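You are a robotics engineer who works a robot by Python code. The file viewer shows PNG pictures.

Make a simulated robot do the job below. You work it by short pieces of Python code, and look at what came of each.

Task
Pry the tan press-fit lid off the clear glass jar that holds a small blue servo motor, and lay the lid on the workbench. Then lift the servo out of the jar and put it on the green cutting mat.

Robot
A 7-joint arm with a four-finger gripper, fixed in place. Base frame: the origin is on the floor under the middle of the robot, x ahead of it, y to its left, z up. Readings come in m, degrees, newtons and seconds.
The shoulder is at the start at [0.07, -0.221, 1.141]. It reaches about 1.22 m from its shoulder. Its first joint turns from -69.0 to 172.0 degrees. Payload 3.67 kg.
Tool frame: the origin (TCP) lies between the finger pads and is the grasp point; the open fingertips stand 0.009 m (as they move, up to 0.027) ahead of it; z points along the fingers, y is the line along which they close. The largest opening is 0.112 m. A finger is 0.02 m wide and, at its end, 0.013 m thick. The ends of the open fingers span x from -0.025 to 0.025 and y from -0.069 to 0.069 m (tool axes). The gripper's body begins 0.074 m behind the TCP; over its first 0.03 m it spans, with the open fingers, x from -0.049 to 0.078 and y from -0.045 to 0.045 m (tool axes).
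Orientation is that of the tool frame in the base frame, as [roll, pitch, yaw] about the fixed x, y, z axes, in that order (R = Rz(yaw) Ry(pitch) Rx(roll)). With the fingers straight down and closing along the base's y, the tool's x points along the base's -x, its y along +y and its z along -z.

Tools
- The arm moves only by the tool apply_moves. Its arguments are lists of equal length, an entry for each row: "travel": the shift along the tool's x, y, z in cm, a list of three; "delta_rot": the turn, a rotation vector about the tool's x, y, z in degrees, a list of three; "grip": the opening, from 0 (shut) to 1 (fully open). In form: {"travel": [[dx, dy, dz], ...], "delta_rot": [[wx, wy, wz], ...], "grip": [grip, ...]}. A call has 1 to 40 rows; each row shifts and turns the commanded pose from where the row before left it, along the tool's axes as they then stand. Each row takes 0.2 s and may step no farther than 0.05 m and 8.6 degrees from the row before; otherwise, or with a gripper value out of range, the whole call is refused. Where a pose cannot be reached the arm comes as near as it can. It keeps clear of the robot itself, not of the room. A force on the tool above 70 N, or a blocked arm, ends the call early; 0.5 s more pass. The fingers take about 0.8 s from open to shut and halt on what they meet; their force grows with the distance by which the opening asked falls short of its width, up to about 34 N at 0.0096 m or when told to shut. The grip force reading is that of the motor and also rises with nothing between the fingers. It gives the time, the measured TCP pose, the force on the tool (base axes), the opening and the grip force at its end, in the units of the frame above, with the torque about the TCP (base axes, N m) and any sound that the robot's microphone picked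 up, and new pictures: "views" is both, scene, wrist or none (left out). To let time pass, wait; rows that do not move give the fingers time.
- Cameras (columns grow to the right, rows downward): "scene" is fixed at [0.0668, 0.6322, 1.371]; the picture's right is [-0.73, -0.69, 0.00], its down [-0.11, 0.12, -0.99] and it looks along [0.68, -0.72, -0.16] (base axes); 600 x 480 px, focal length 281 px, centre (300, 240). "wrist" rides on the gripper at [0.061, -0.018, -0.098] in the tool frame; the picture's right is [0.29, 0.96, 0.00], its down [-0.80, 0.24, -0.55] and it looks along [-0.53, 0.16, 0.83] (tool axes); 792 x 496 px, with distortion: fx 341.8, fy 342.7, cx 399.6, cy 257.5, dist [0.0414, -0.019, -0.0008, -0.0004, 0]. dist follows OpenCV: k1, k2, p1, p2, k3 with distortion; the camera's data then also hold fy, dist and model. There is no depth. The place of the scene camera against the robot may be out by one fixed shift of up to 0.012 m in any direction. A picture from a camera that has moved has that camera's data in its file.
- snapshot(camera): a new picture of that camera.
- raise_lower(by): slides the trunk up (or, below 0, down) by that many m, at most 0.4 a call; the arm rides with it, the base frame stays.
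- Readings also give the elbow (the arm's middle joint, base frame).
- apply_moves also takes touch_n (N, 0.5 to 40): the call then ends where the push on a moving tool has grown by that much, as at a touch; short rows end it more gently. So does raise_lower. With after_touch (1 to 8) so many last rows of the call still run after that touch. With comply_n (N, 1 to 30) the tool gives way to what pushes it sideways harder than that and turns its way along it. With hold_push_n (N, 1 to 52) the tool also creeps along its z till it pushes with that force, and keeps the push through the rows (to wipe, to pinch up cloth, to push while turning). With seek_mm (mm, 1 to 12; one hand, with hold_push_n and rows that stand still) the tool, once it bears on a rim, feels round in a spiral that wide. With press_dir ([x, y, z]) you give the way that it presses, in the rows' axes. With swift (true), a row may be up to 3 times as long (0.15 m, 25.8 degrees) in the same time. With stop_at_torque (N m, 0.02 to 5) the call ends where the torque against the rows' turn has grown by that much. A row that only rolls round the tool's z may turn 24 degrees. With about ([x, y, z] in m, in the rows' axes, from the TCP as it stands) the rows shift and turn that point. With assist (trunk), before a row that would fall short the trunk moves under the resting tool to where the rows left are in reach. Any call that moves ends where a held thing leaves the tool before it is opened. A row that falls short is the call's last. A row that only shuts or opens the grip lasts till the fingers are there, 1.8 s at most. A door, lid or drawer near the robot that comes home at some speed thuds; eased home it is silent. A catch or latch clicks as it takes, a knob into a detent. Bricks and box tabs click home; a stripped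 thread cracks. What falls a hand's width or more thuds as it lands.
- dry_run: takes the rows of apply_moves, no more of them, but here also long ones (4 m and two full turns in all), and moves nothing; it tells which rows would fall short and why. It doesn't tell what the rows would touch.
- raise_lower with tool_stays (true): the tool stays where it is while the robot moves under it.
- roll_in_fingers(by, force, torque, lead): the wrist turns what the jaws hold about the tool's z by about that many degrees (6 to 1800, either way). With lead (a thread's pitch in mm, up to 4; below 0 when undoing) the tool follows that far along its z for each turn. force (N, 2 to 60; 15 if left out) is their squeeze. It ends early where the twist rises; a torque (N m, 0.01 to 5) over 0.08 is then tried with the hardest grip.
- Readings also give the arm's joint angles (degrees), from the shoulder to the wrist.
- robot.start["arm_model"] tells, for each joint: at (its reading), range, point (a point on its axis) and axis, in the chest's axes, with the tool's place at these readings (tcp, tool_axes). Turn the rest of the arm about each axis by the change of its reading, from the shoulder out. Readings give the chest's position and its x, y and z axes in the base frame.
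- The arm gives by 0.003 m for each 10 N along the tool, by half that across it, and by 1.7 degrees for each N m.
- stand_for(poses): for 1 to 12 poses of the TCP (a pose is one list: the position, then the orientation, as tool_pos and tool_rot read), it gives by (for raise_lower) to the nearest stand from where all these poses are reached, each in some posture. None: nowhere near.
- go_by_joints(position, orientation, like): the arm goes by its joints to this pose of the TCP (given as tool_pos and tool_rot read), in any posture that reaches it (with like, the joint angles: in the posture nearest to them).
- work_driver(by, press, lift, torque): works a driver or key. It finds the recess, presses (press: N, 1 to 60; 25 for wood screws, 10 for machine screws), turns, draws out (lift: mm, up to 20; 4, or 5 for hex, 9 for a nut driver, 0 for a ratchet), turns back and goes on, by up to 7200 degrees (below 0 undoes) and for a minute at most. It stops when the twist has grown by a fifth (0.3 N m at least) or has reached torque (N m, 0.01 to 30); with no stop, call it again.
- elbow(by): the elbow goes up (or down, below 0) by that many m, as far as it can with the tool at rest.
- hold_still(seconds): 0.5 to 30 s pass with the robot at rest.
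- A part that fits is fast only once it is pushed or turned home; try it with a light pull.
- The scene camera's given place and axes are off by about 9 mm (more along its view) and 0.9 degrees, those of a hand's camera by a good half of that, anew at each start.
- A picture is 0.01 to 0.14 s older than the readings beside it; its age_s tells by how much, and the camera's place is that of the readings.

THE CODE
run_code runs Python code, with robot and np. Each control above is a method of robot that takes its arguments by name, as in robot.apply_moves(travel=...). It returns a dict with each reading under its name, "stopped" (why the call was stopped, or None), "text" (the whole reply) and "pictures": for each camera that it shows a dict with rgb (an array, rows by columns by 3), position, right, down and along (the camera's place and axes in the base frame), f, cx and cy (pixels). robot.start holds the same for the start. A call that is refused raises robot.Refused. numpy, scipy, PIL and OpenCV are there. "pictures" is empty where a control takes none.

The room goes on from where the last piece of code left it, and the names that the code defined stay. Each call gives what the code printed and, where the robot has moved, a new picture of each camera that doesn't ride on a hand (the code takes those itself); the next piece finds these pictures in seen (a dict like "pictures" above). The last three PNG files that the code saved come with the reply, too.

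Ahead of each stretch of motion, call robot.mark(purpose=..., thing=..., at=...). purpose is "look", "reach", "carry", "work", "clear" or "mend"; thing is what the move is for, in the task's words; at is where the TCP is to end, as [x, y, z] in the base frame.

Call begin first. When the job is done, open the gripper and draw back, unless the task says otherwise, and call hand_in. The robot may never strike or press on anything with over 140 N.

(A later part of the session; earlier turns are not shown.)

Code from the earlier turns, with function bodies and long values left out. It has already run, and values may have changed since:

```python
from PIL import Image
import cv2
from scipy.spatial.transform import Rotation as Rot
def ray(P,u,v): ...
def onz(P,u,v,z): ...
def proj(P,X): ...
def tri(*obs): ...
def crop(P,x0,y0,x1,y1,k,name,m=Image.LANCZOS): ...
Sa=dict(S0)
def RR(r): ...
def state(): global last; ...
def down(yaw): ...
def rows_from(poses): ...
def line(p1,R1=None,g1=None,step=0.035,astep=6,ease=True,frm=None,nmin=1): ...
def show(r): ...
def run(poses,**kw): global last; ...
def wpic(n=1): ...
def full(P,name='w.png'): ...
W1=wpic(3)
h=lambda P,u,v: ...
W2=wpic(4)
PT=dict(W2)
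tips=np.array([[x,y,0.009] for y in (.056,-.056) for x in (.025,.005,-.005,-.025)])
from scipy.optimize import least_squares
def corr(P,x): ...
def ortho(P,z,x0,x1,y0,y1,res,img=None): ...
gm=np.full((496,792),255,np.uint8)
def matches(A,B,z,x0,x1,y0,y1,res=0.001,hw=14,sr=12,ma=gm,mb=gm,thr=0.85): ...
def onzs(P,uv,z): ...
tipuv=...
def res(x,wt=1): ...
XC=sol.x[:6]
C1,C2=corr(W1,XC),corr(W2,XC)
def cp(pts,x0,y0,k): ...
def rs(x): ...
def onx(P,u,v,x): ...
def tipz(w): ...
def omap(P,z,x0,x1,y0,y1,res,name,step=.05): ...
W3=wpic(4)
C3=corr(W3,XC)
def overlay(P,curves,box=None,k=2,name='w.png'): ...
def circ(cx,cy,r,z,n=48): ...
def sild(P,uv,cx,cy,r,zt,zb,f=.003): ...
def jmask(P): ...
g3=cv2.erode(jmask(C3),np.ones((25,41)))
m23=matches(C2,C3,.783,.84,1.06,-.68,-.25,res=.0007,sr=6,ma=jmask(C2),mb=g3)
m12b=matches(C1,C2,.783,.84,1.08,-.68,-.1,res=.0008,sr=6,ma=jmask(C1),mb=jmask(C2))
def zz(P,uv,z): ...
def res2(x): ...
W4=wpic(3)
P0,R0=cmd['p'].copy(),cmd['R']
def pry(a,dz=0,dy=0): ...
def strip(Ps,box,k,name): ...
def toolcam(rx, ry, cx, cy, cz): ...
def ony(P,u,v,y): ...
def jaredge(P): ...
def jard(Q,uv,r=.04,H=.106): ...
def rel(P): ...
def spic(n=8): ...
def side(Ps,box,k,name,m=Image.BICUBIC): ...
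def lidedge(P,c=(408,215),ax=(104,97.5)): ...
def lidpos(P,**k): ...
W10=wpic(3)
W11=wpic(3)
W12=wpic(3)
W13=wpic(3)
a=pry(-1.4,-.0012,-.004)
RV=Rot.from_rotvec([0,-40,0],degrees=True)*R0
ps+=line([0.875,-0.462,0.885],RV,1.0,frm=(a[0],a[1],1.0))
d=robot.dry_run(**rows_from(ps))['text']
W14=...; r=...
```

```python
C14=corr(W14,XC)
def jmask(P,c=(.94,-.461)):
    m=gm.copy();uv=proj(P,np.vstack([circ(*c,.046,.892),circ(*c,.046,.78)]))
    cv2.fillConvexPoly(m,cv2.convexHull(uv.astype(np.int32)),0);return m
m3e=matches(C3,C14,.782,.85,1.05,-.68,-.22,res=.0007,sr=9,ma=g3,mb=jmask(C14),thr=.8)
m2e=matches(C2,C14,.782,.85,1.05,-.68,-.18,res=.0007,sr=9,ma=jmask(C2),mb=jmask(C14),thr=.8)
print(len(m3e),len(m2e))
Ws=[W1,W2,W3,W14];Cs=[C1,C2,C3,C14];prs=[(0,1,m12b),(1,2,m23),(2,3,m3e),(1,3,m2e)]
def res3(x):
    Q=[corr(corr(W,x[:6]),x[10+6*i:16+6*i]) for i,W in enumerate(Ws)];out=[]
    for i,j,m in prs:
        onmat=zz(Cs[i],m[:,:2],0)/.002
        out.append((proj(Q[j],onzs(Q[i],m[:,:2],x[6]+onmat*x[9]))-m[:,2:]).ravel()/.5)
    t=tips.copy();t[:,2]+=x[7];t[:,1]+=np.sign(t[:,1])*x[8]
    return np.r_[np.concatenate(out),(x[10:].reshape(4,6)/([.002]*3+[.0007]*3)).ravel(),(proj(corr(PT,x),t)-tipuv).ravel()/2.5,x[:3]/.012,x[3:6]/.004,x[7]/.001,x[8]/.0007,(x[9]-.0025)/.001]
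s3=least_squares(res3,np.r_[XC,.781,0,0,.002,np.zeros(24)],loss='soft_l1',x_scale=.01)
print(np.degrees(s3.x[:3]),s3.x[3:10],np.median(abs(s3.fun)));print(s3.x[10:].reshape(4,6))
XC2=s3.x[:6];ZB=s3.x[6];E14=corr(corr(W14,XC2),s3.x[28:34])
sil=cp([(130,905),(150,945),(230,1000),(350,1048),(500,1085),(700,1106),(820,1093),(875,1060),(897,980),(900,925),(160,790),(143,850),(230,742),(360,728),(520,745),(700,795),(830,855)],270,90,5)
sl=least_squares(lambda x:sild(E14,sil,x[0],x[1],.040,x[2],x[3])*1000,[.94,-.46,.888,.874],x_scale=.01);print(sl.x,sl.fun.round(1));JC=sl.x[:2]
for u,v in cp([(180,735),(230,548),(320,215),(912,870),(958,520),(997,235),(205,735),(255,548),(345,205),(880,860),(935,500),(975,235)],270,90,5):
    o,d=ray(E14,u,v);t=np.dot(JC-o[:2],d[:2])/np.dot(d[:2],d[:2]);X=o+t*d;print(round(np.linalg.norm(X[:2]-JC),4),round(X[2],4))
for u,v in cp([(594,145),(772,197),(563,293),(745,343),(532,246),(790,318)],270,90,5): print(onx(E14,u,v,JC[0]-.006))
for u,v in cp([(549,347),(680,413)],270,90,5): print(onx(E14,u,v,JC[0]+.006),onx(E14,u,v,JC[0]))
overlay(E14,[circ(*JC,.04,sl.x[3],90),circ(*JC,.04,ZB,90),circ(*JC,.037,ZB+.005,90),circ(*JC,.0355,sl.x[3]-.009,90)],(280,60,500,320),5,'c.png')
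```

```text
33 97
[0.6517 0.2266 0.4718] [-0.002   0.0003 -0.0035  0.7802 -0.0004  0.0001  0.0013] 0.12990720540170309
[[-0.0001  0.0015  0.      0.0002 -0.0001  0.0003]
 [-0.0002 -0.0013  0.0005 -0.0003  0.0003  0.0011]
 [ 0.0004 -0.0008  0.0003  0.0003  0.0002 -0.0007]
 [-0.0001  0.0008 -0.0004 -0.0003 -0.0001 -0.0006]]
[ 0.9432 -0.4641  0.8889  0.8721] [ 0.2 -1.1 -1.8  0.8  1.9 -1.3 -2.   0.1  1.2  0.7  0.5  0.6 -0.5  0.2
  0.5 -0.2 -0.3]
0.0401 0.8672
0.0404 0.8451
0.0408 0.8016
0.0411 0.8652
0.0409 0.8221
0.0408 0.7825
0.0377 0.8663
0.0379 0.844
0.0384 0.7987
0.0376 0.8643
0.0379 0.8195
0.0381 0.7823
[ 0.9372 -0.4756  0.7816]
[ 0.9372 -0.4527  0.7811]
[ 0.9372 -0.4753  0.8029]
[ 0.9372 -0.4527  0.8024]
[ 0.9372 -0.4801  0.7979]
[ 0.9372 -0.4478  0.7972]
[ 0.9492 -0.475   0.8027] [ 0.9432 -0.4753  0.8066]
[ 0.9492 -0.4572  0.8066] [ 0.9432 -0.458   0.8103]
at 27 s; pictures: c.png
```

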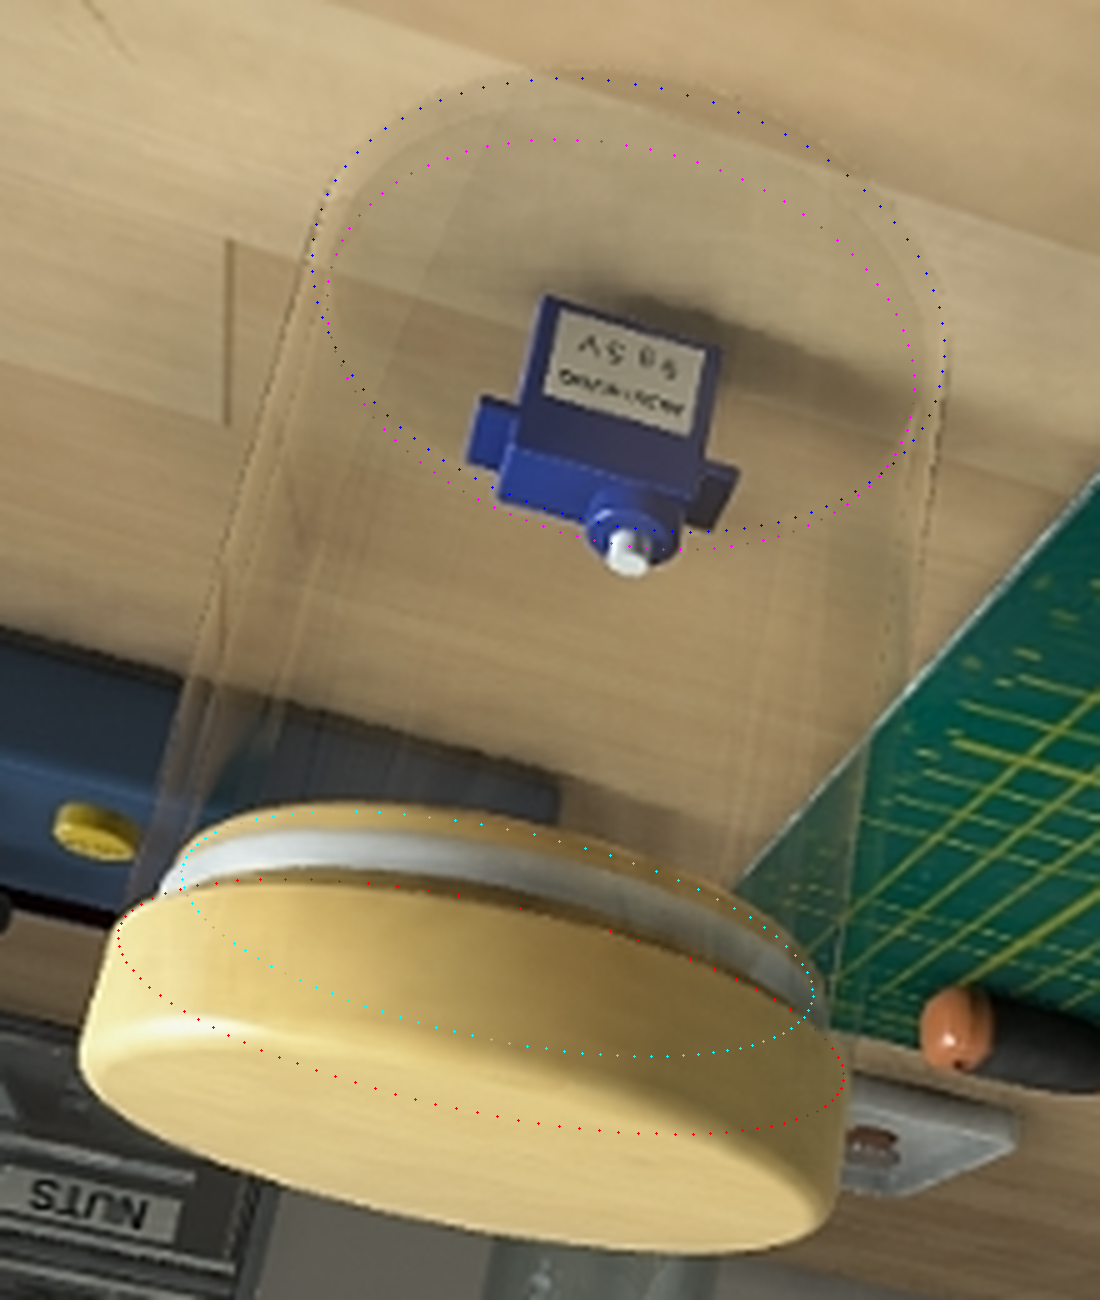

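```python
crop(W14,520,65,660,165,9,'c.png')
E3=corr(corr(W3,XC2),s3.x[22:28]);E2=corr(corr(W2,XC2),s3.x[16:22]);E1=corr(corr(W1,XC2),s3.x[10:16])
for z in (.780,.782,.783):
    print(z,onzs(E14,cp([(1295,158),(925,580)],270,90,5),z).round(4).tolist(),onzs(E3,cp([(1110,80),(992,360)],240,70,4),z).round(4).tolist(),onzs(E1,cp([(1250,250),(1170,850)],150,80,7),z).round(4).tolist())
CT=corr(PT,XC2);lidpos(W4);lidpos(W13,c=(406,211),ax=(101,95))
```

```text
0.78 [[0.9074, -0.3998, 0.78], [1.0211, -0.3993, 0.78]] [[0.8847, -0.4, 0.78], [0.9306, -0.3992, 0.78]] [[0.8972, -0.4002, 0.78], [0.9958, -0.3969, 0.78]]
0.782 [[0.9054, -0.401, 0.782], [1.0175, -0.4004, 0.782]] [[0.8846, -0.4007, 0.782], [0.9302, -0.3999, 0.782]] [[0.8967, -0.4, 0.782], [0.9949, -0.3967, 0.782]]
0.783 [[0.9044, -0.4015, 0.783], [1.0157, -0.401, 0.783]] [[0.8846, -0.401, 0.783], [0.9299, -0.4003, 0.783]] [[0.8965, -0.3999, 0.783], [0.9944, -0.3966, 0.783]]
[-0.0004 -0.      0.0115  0.0141] 0.10159370992600045
[-0.0008  0.0003  0.0146  0.0144] 0.14282124043099934
at 27 s; pictures: c.png
```

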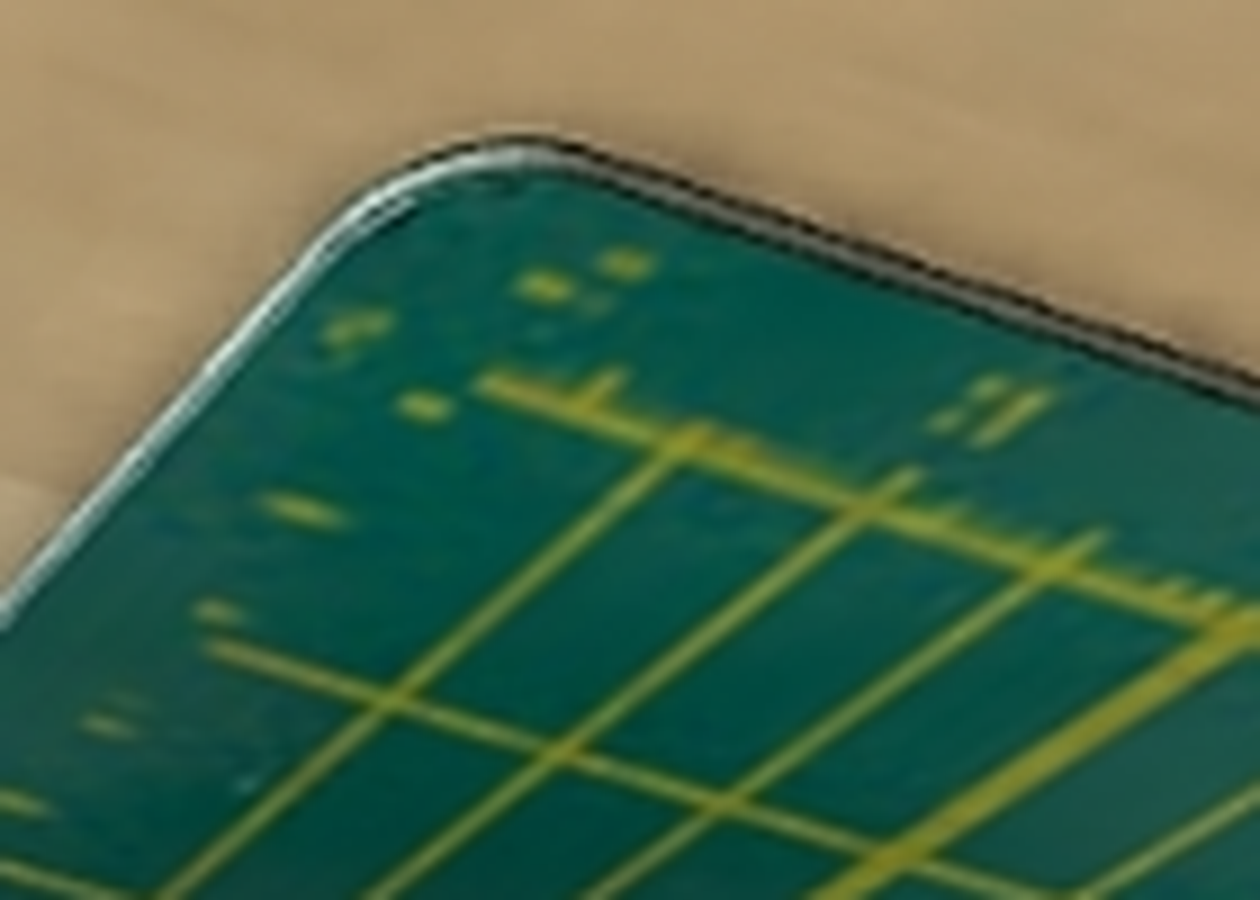

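```python
PD=np.array([0.9408,-0.4635,0.8814])
robot.mark(purpose='reach',thing='tan lid and glass jar',at=PD.tolist())
ps=line(PD,R0,1.0);ps=[(p,R,g) for (p,R,_),g in zip(ps,np.r_[np.ones(len(ps)-2),.93,.85])]
G=0.066/.112
ps+=[(PD,R0,.084/.112),(PD,R0,G),(PD,R0,G)]
r=run(ps)
W15=wpic(3)
robot.mark(purpose='work',thing='glass jar, braced on the edge of the mat',at=[0.9408,-0.438,0.8814])
r=run(line([0.9408,-0.438,0.8814],step=.006,ease=False)+[(np.array([0.9408,-0.438,0.8814]),R0,G)]*3);print(r['text'])
W16=wpic(3);full(W16);strip([W15,W16],(270,65,570,355),2,'c.png')
```

```text
{'stopped': None, 'time_s': 30.7, 'tool_pos': [0.9407, -0.4648, 0.8814], 'tool_rot': [179.8, -0.1, 179.9], 'ft_force': [-1.6, -0.4, -0.6], 'wrist_torque': [0.0, 0.01, 0.02], 'width': 0.0781, 'gripper_force': 34.0, 'joint angles': [117.2, 20.6, 5.2, 59.6, -16.4, -57.8, -7.0]}
{'stopped': None, 'time_s': 32.4, 'tool_pos': [0.9418, -0.4383, 0.8823], 'tool_rot': [179.8, -0.1, 179.9], 'ft_force': [-1.5, -1.4, 1.5], 'wrist_torque': [-0.01, 0.01, 0.0], 'width': 0.0781, 'gripper_force': 33.5, 'joint angles': [117.7, 19.0, 5.4, 61.1, -16.0, -56.9, -5.4]}
time_s: 32.4
tool_pos: [0.9418, -0.4383, 0.8823]
tool_rot: [179.8, -0.1, 179.9]
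ft_force: [-1.5, -1.4, 1.5]
mean force: [-0.72, -1.13, 1.79]
wrist_torque: [-0.01, 0.01, 0.0]
width: 0.0781
gripper_force: 33.5
joint angles: [117.7, 19.0, 5.4, 61.1, -16.0, -56.9, -5.4]
elbow: [0.5234, -0.387, 1.3416]
joints allow a turn about the tool's z of: [210.0, -180.0]
trunk travel left (down, up): [-0.589, 0.251]
chest position: [0.0008, 0.0008, 1.1397]
chest axes: [[1.0, 0.0, -0.0002], [0.0, 1.0, 0.0006], [0.0002, -0.0006, 1.0]]
at 32 s; pictures: scene, w.png, c.png
```

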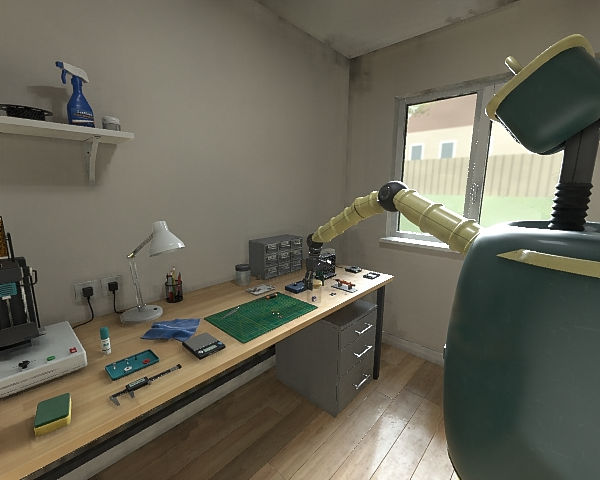

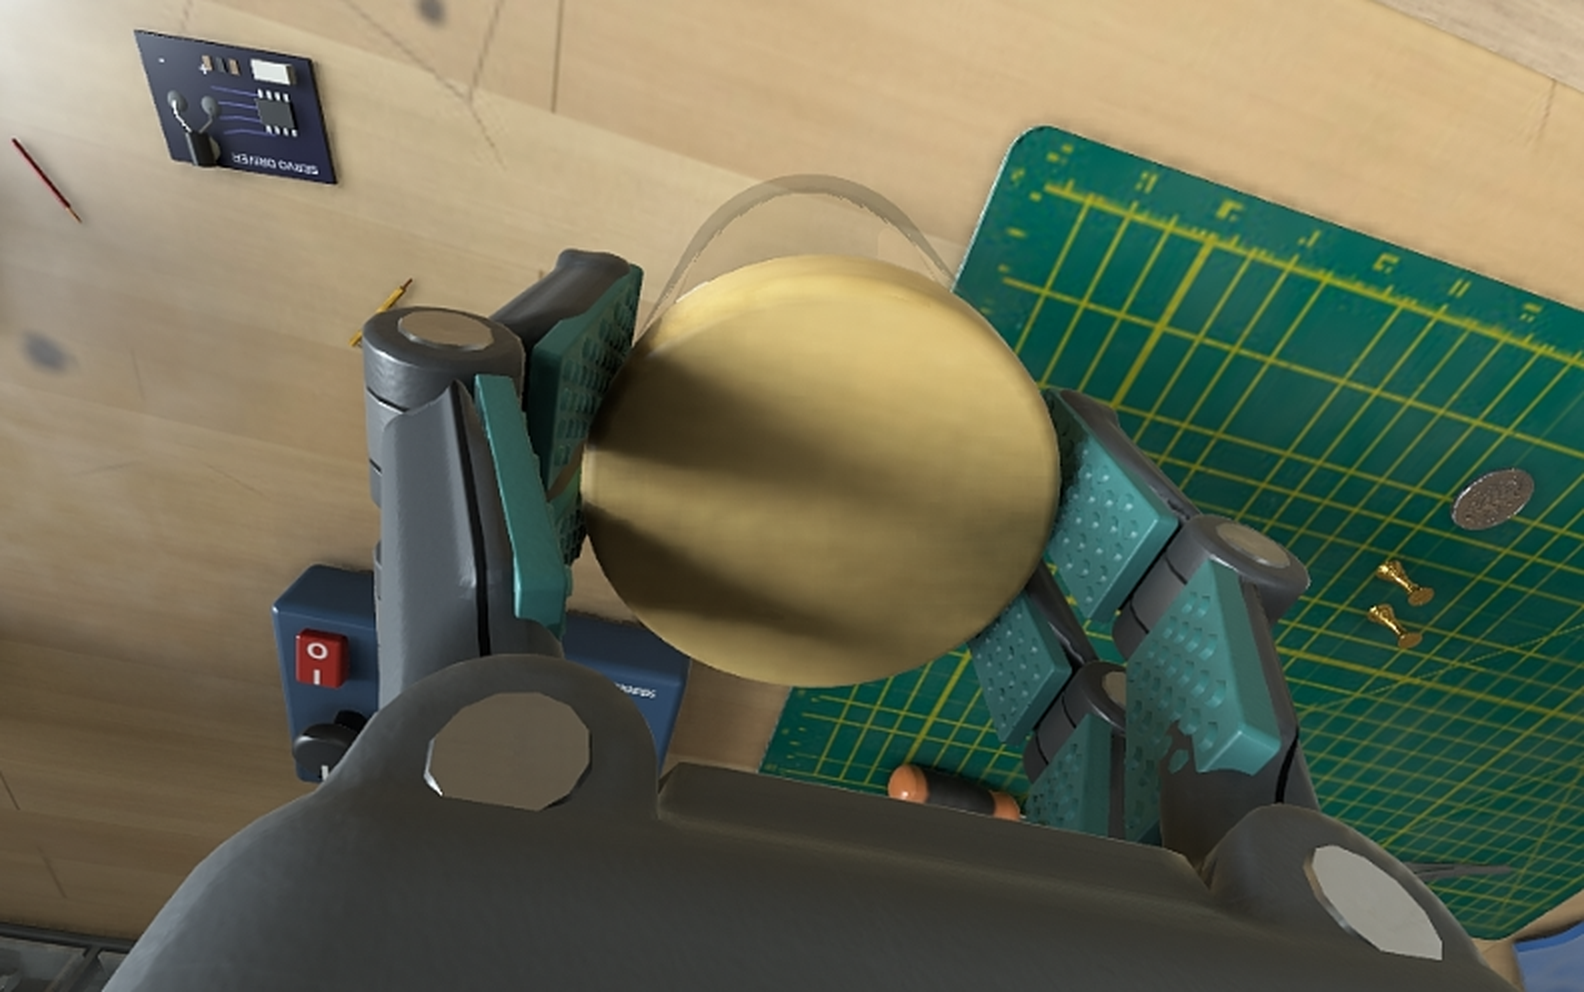

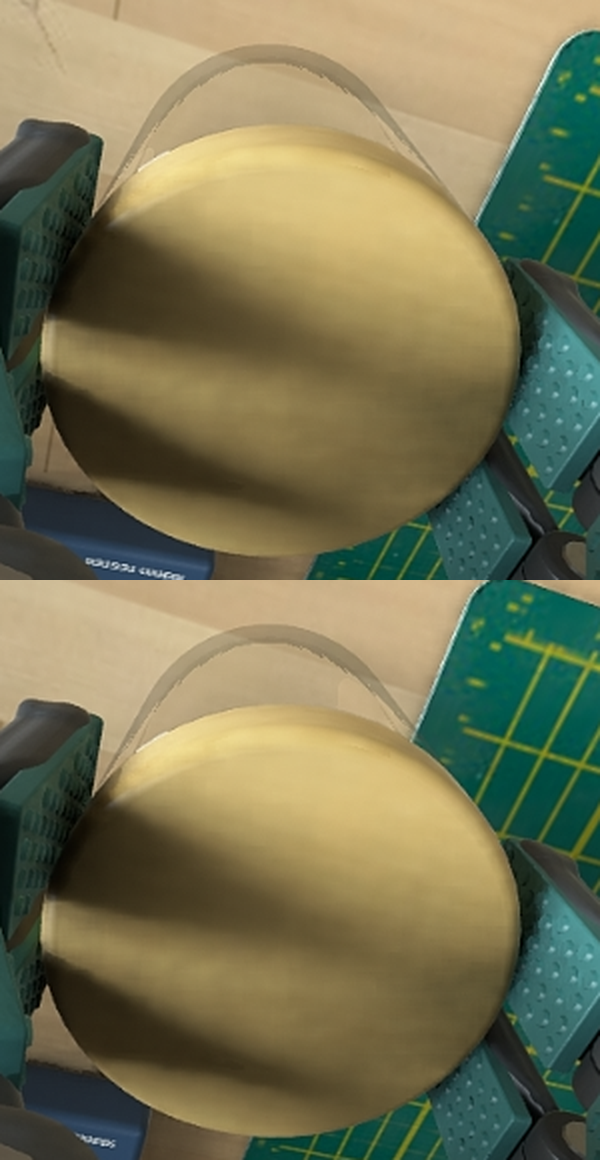

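```python
def cc(P): return corr(P,XC2)
def matcheck(Ps,name='o.png'):
    Image.fromarray(np.vstack([omap(cc(P),.781,.85,.95,-.62,-.30,.00025,None,.02) for P in Ps])).save(name)
matcheck([W15,W16]);lidpos(W16,c=(410,235),ax=(119,108))
```

```text
[ 0.0003  0.     -0.0074  0.0142] 0.08474939264438083
at 32 s; pictures: o.png
```

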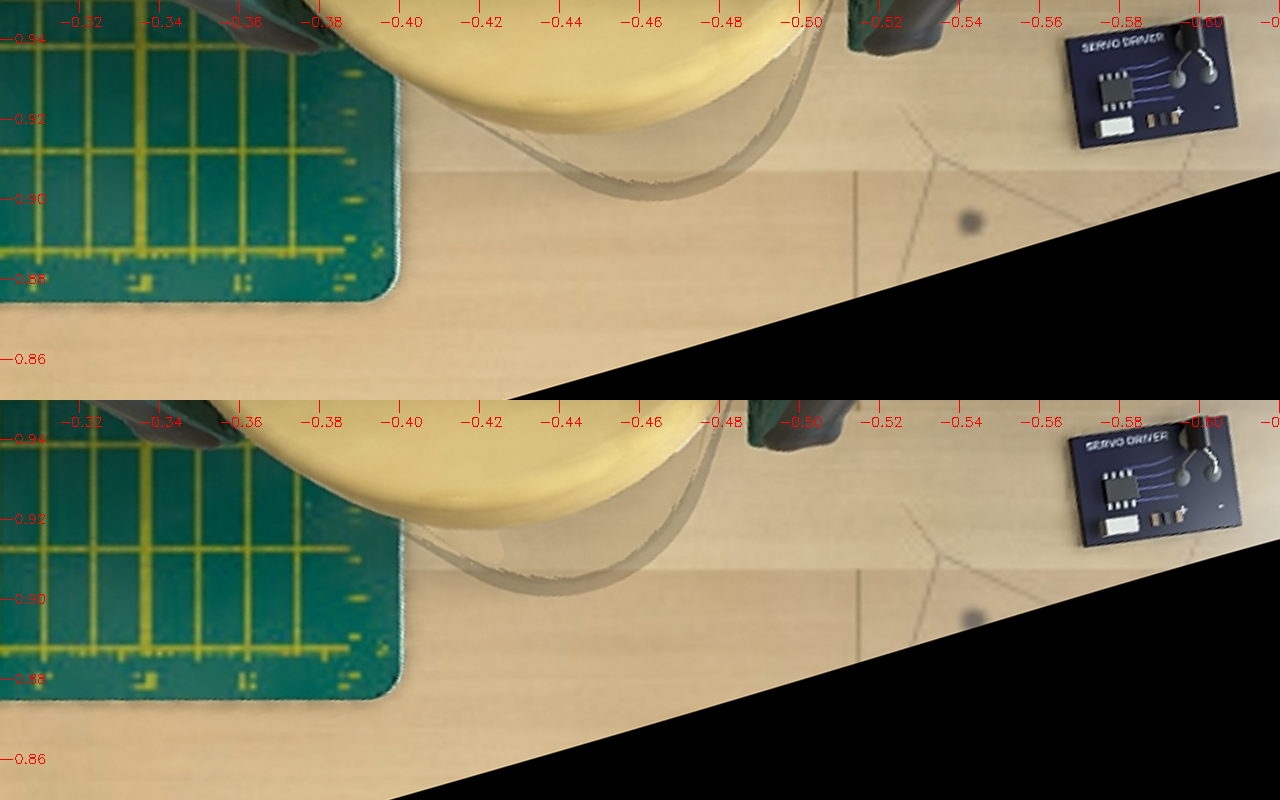

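```python
P0=np.array([0.9408,-0.438,0.8814]);piv=P0+[0,-.04,-.0214]
ps=[pry(0,-.001,.001),pry(.3,-.0015,.002),pry(.6,-.0015,.003)];ps+=[ps[-1]]*3
r=run(ps);print(r['mean force'])
W17=wpic(3);matcheck([W16,W17]);lidpos(W17,c=(410,235),ax=(119,108))
```

```text
{'stopped': None, 'time_s': 33.7, 'tool_pos': [0.9416, -0.4369, 0.8809], 'tool_rot': [179.7, 0.1, 179.7], 'ft_force': [-0.1, -3.3, 3.7], 'wrist_torque': [-0.22, 0.04, 0.04], 'width': 0.0781, 'gripper_force': 33.7, 'joint angles': [117.8, 19.0, 5.4, 61.4, -16.0, -56.7, -5.3]}
[0.08, -3.17, 3.21]
[ 0.0003 -0.0001 -0.0074  0.014 ] 0.07794387947106587
at 34 s; pictures: scene, o.png
```

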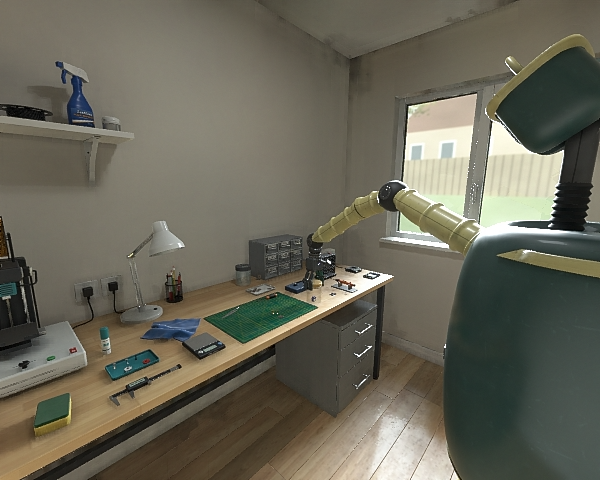

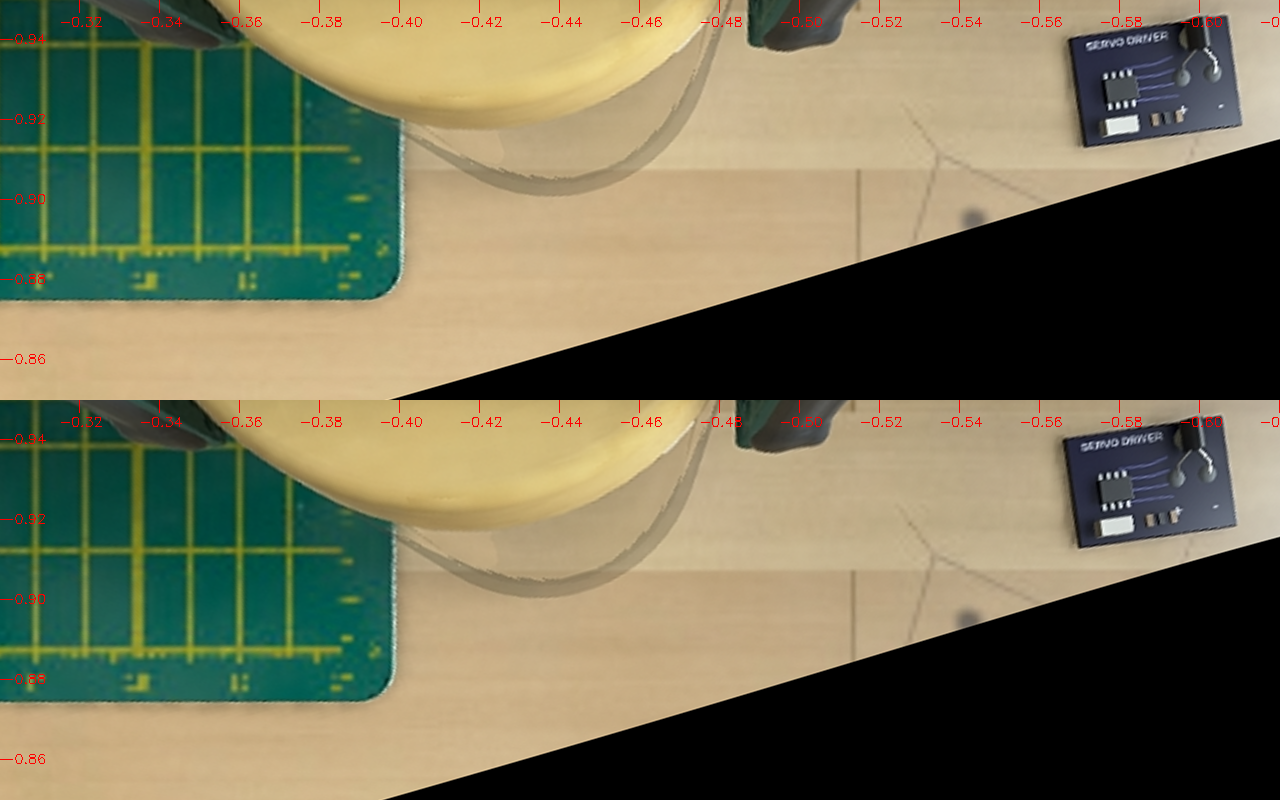

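```python
ps=[pry(1,-.0015,.0045),pry(1.5,-.0015,.006),pry(2,-.0015,.007)];ps+=[ps[-1]]*3
robot.mark(purpose='work',thing='tan press-fit lid',at=ps[-1][0].tolist())
r=run(ps);print(r['mean force'])
def matcheck(Ps,name='o.png'):
    Image.fromarray(np.vstack([omap(cc(P),.781,.825,.93,-.62,-.24,.00025,None,.02) for P in Ps])).save(name)
W18=wpic(3);matcheck([W16,W17,W18]);lidpos(W18,c=(410,235),ax=(119,108))
```

```text
{'stopped': None, 'time_s': 35.0, 'tool_pos': [0.9406, -0.4327, 0.8814], 'tool_rot': [178.5, 0.2, 179.7], 'ft_force': [1.2, -0.9, 4.1], 'wrist_torque': [-0.29, 0.07, -0.02], 'width': 0.0781, 'gripper_force': 34.7, 'joint angles': [117.9, 19.4, 6.0, 61.4, -15.4, -56.8, -5.7]}
[0.1, -2.58, 2.53]
[ 0.0002 -0.     -0.0073  0.0143] 0.0974864448958189
at 35 s; pictures: scene, o.png
```

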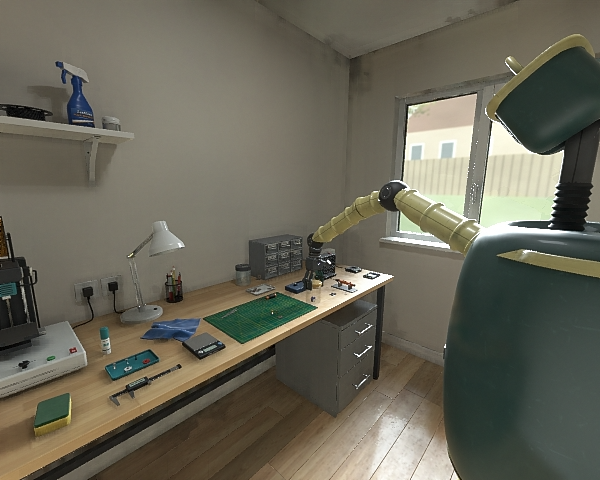

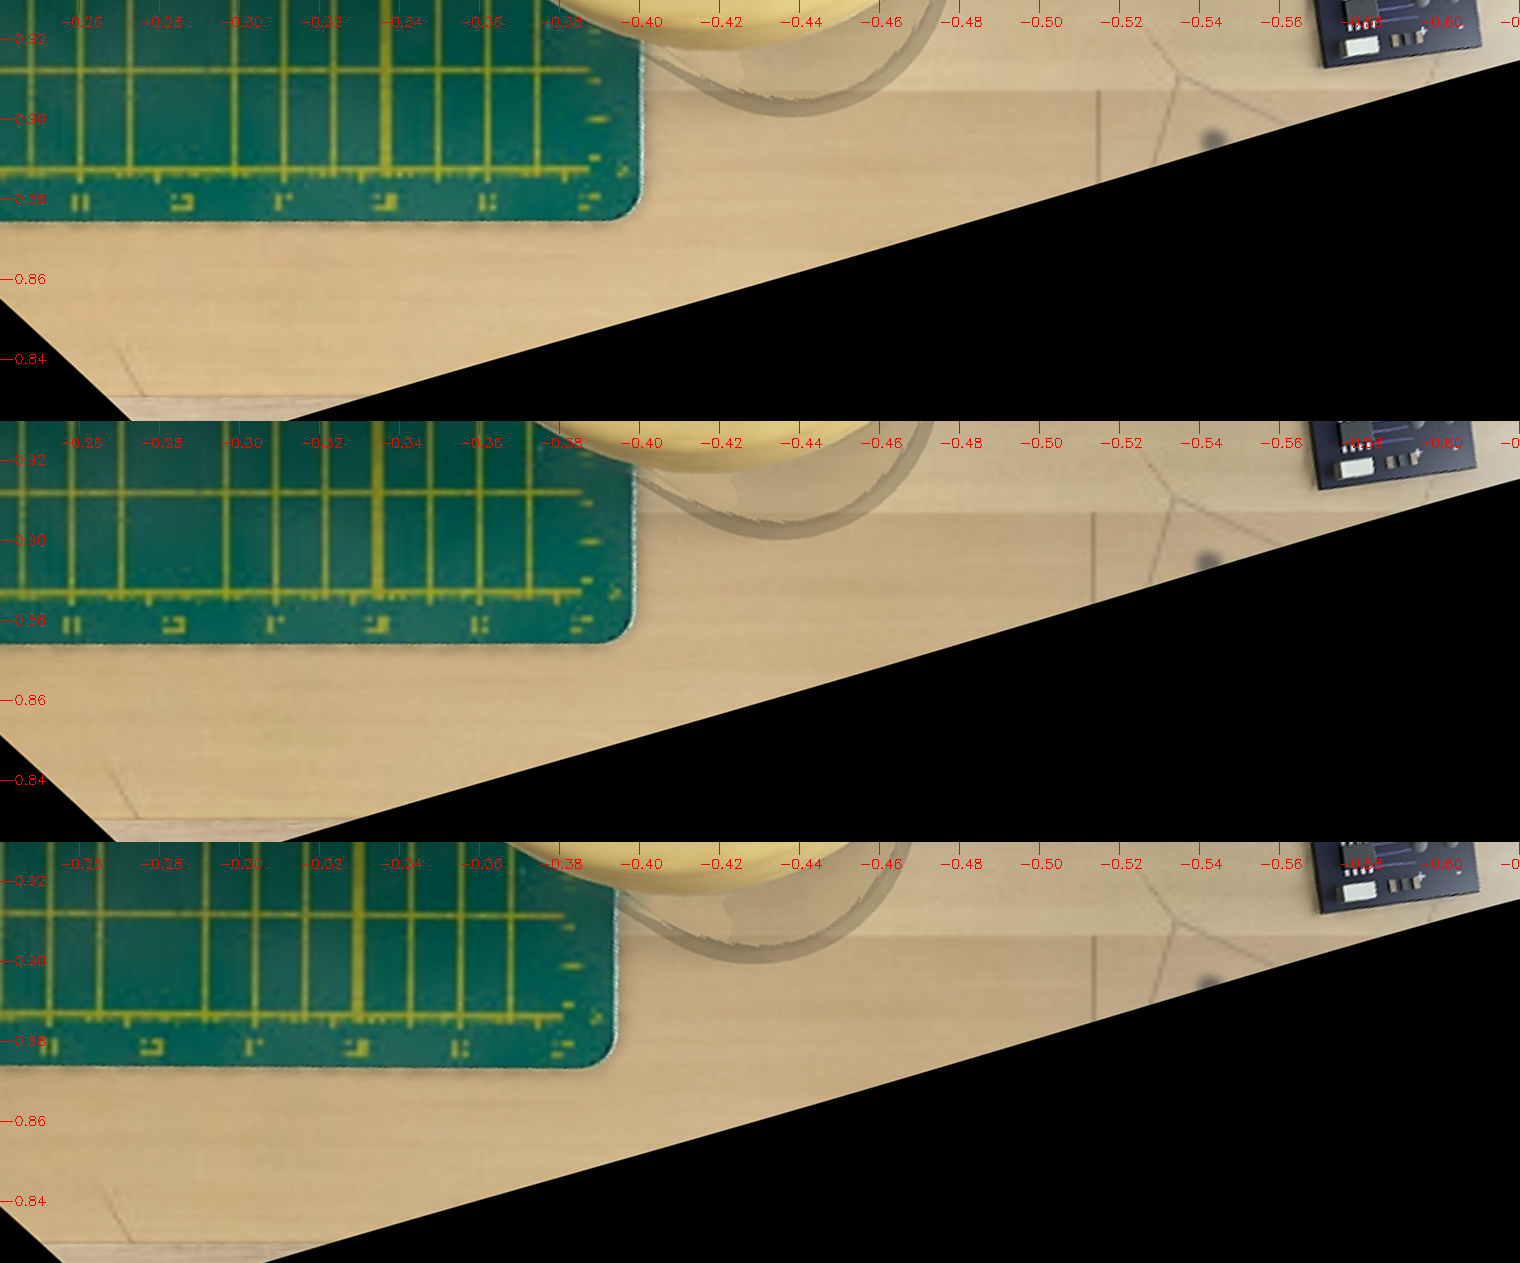

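```python
ps=[pry(1,-.0005,.0045),pry(0,-.001,.002)]
piv=P0+[0,.04,-.0214]
ps+=[pry(-1.2,-.0035,.001),pry(-2.4,-.006,0),pry(-3.4,-.008,-.002),pry(-4.2,-.0095,-.004),pry(-5,-.011,-.006),pry(-5.6,-.012,-.008),pry(-6.2,-.013,-.010)];ps+=[ps[-1]]*2
robot.mark(purpose='work',thing='tan press-fit lid',at=ps[-1][0].tolist())
r=run(ps);print(r['text'])
W19=wpic(3);lidpos(W19,c=(410,235),ax=(119,108));strip([W18,W19],(270,65,570,355),2,'c.png');Sd=spic(5);side([Sa,Sd],(298,266,334,308),18,'s.png')
```

```text
{'stopped': None, 'time_s': 37.3, 'tool_pos': [0.941, -0.4437, 0.8804], 'tool_rot': [-175.9, 0.1, -179.9], 'ft_force': [-1.0, 4.1, 14.4], 'wrist_torque': [1.0, 0.04, 0.02], 'width': 0.0781, 'gripper_force': 33.8, 'joint angles': [117.8, 16.9, 3.0, 61.7, -17.7, -55.5, -3.9]}
time_s: 37.3
tool_pos: [0.941, -0.4437, 0.8804]
tool_rot: [-175.9, 0.1, -179.9]
ft_force: [-1.0, 4.1, 14.4]
mean force: [-1.12, 5.31, 14.61]
wrist_torque: [1.0, 0.04, 0.02]
width: 0.0781
gripper_force: 33.8
joint angles: [117.8, 16.9, 3.0, 61.7, -17.7, -55.5, -3.9]
elbow: [0.5276, -0.369, 1.34]
joints allow a turn about the tool's z of: [210.0, -190.0]
trunk travel left (down, up): [-0.589, 0.251]
chest position: [-0.0011, 0.0011, 1.1394]
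chest axes: [[1.0, 0.0001, 0.001], [-0.0001, 1.0, -0.0004], [-0.001, 0.0004, 1.0]]
[-0.0001  0.0002 -0.0088  0.0148] 0.30805378985221055
at 37 s; pictures: scene, c.png, s.png
```

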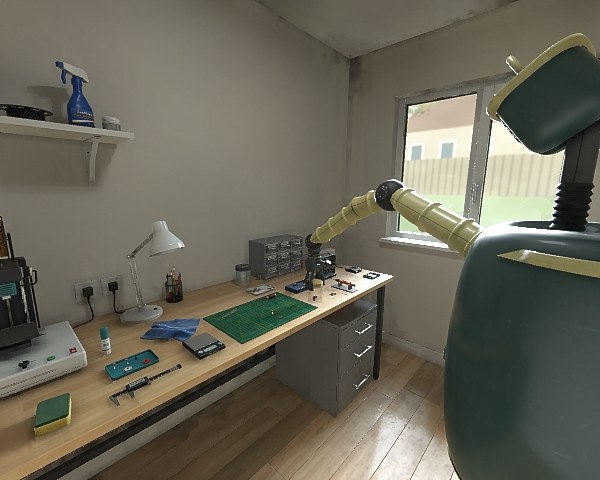

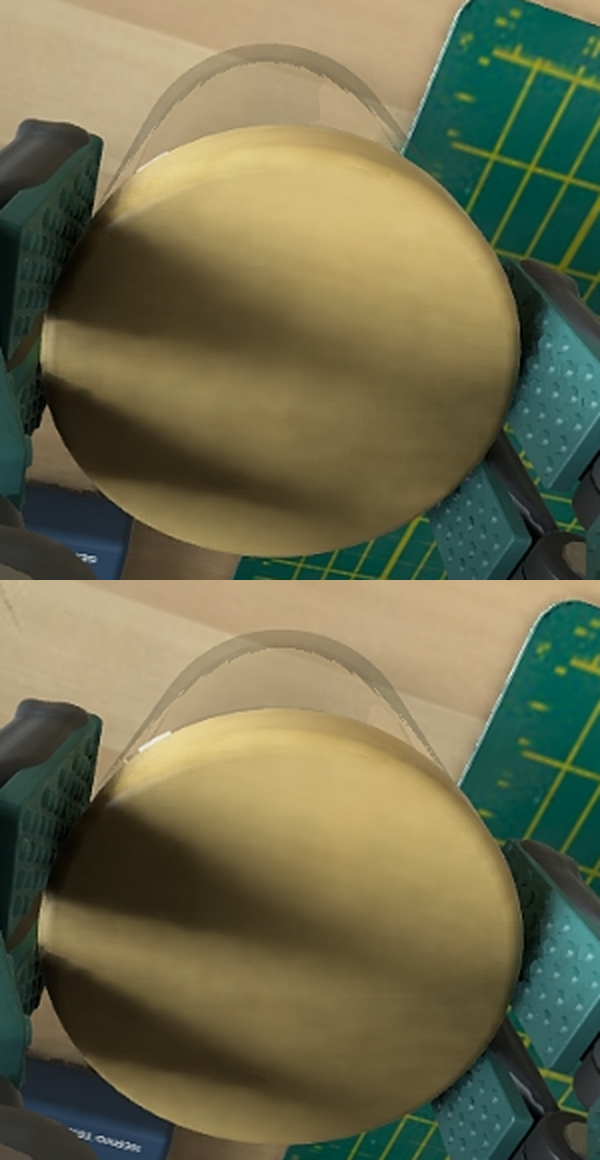

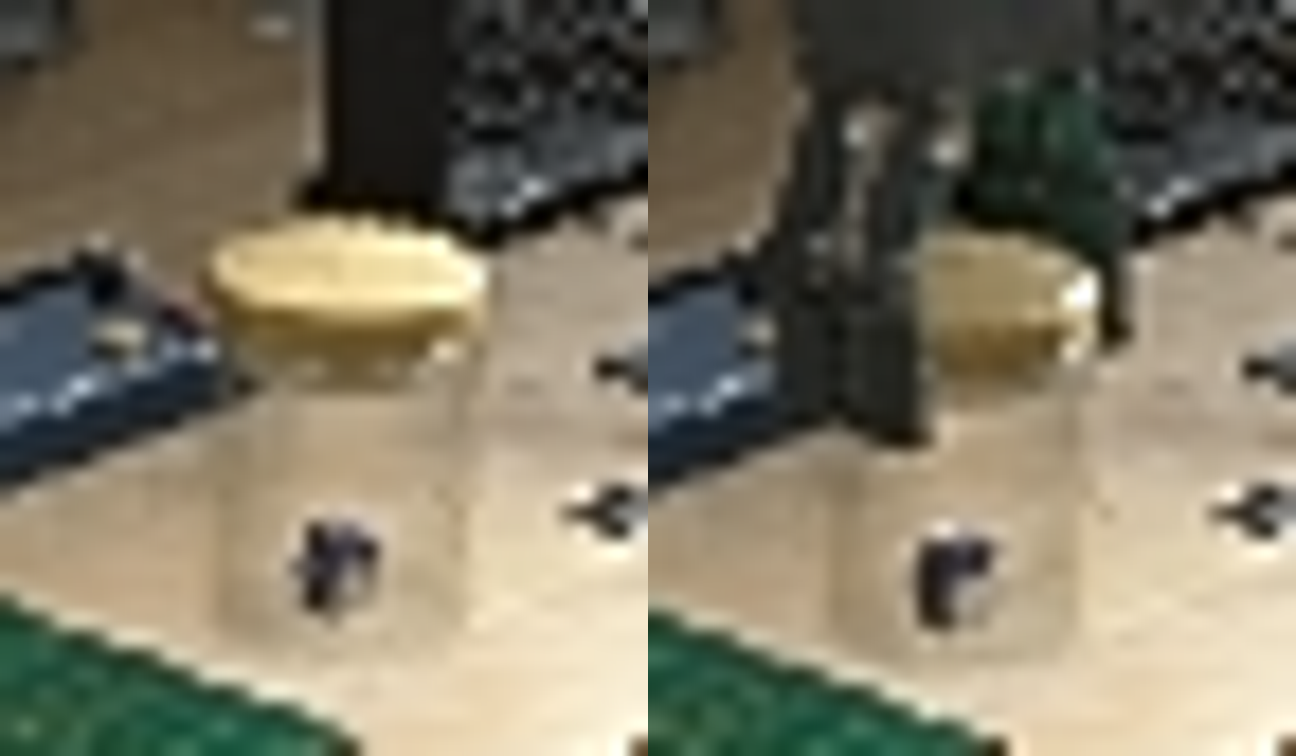

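```python
W19=wpic(8);strip([W16,W19],(290,75,530,190),6,'c.png')
def jaredge(P,base):
    g=cv2.GaussianBlur(P['rgb'].astype(np.float32).mean(2),(0,0),.6);out=[]
    for i,b in enumerate(base):
        t=base[min(i+1,len(base)-1)]-base[max(i-1,0)];t/=np.linalg.norm(t);n=np.array([t[1],-t[0]])
        rr=np.arange(-7,7,.1);s=0
        for k in(-1.5,0,1.5):
            u=(b[0]+rr*n[0]+k*t[0]).astype(np.float32)[None];v=(b[1]+rr*n[1]+k*t[1]).astype(np.float32)[None]
            s=s+cv2.remap(g,u,v,cv2.INTER_CUBIC)[0]
        j=(s[10:]-s[:-10]).argmax()+5;out.append(b+rr[j]*n)
    return np.array(out)
bs=cp([(125,160),(150,118),(180,82),(215,58),(245,47),(272,44),(300,47),(330,58),(360,78),(385,107)],270,65,2)
kw=dict(c=(411,236),ax=(119,108))
x4=np.array([0,0,.0003,0,-.0074]);b4=sild(toolcam(*x4),lidedge(W16,**kw),0,0,.04,0,-.014);bj4=jard(toolcam(*x4),jaredge(W16,bs),H=.108)
def rel(P):
    e=lidedge(P,**kw);j=jaredge(P,bs)
    s=least_squares(lambda x:(sild(toolcam(*x),e,0,0,.040,0,-.014)-b4)*1000,x4,x_scale=.01,loss='soft_l1',f_scale=.06)
    t=least_squares(lambda x:(jard(toolcam(x[0],x[1],*s.x[2:]),j,H=.108)-bj4)*1000,[0,0],x_scale=.01,loss='soft_l1',f_scale=.1)
    print('lid tilt',np.degrees(s.x[:2]).round(2),'pos mm',(s.x[2:]*1000).round(2),'res',np.median(abs(s.fun)).round(3),'| jar tilt',np.degrees(t.x).round(2),'res',t.fun.round(1))
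for P in(W17,W18,W19):rel(P)
```

```text
lid tilt [-0.01  0.02] pos mm [ 0.29 -0.02 -7.4 ] res 0.013 | jar tilt [-0.    0.02] res [-0.  -0.  -0.   0.1  0.  -0.   0.  -0.  -0.  -0. ]
lid tilt [-0.07 -0.07] pos mm [ 0.3  -0.03 -7.35] res 0.019 | jar tilt [-0.01  0.07] res [ 0.  -0.   0.  -0.   0.  -0.   0.   0.1  0.  -0.1]
lid tilt [-2.72  0.3 ] pos mm [-0.12 -0.61 -8.79] res 0.124 | jar tilt [-2.19  0.18] res [ 0.2 -0.  -0.   0.  -0.  -0.1 -0.1  0.   0.2 -0. ]
at 37 s; pictures: c.png
```

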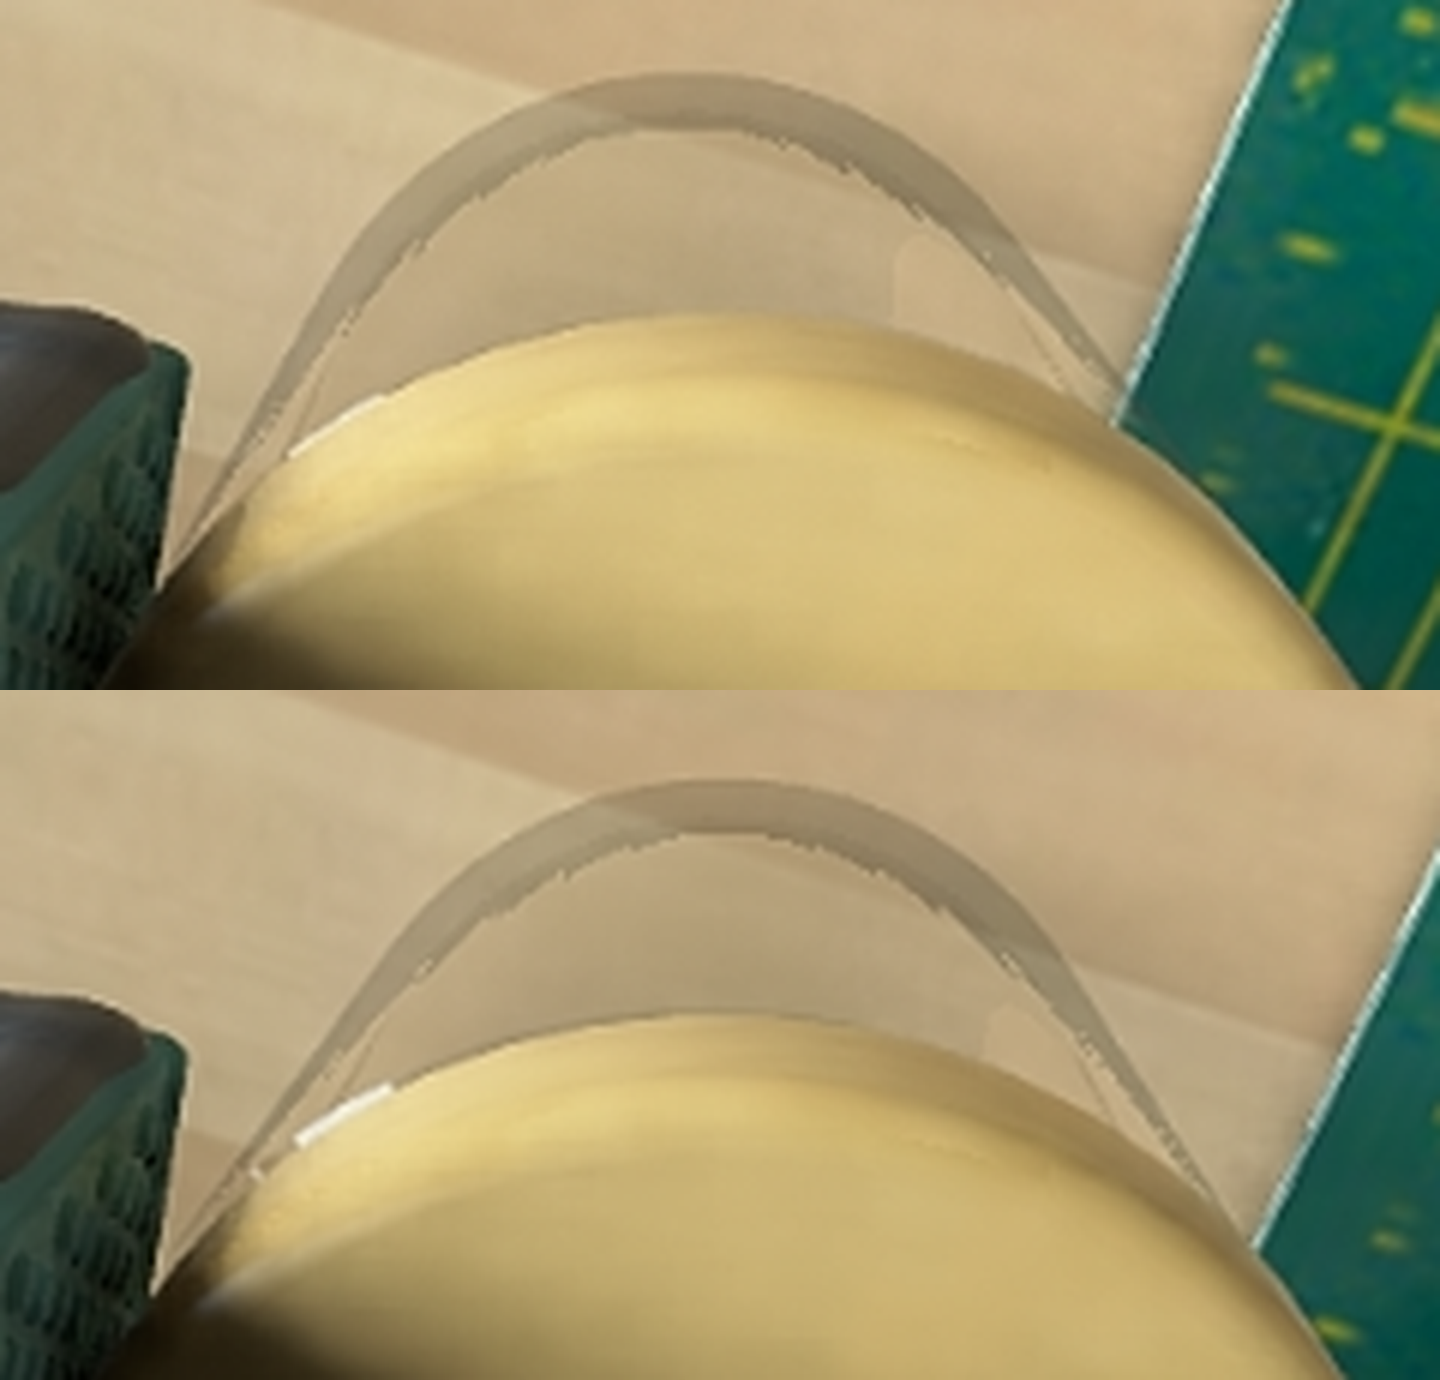

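```python
g2=.088/.112
PL=np.array([0.9408,-0.4462,0.8985])
robot.mark(purpose='work',thing='tan press-fit lid',at=PL.tolist())
a=pry(-5,-.004,-.008);b=pry(-3,.002,-.008)
r=run([(a[0],a[1],g2),(b[0],b[1],g2),(PL-[0,0,.005],pry(-1)[1],g2),(PL,R0,g2)])
W20=wpic(4);lidpos(W20,c=(407,214),ax=(104,97.5));full(W20);strip([W4,W20],(290,75,530,190),5,'c.png')
```

```text
{'stopped': None, 'time_s': 38.6, 'tool_pos': [0.9419, -0.4457, 0.8975], 'tool_rot': [179.8, 0.0, 180.0], 'ft_force': [0.3, -0.1, 0.5], 'wrist_torque': [-0.01, -0.03, 0.0], 'width': 0.0876, 'gripper_force': 0.0, 'joint angles': [118.8, 19.3, 4.9, 60.9, -15.9, -58.0, -6.0]}
[ 0.0006 -0.0006  0.0102  0.0145] 0.09543513419407387
at 39 s; pictures: scene, w.png, c.png
```

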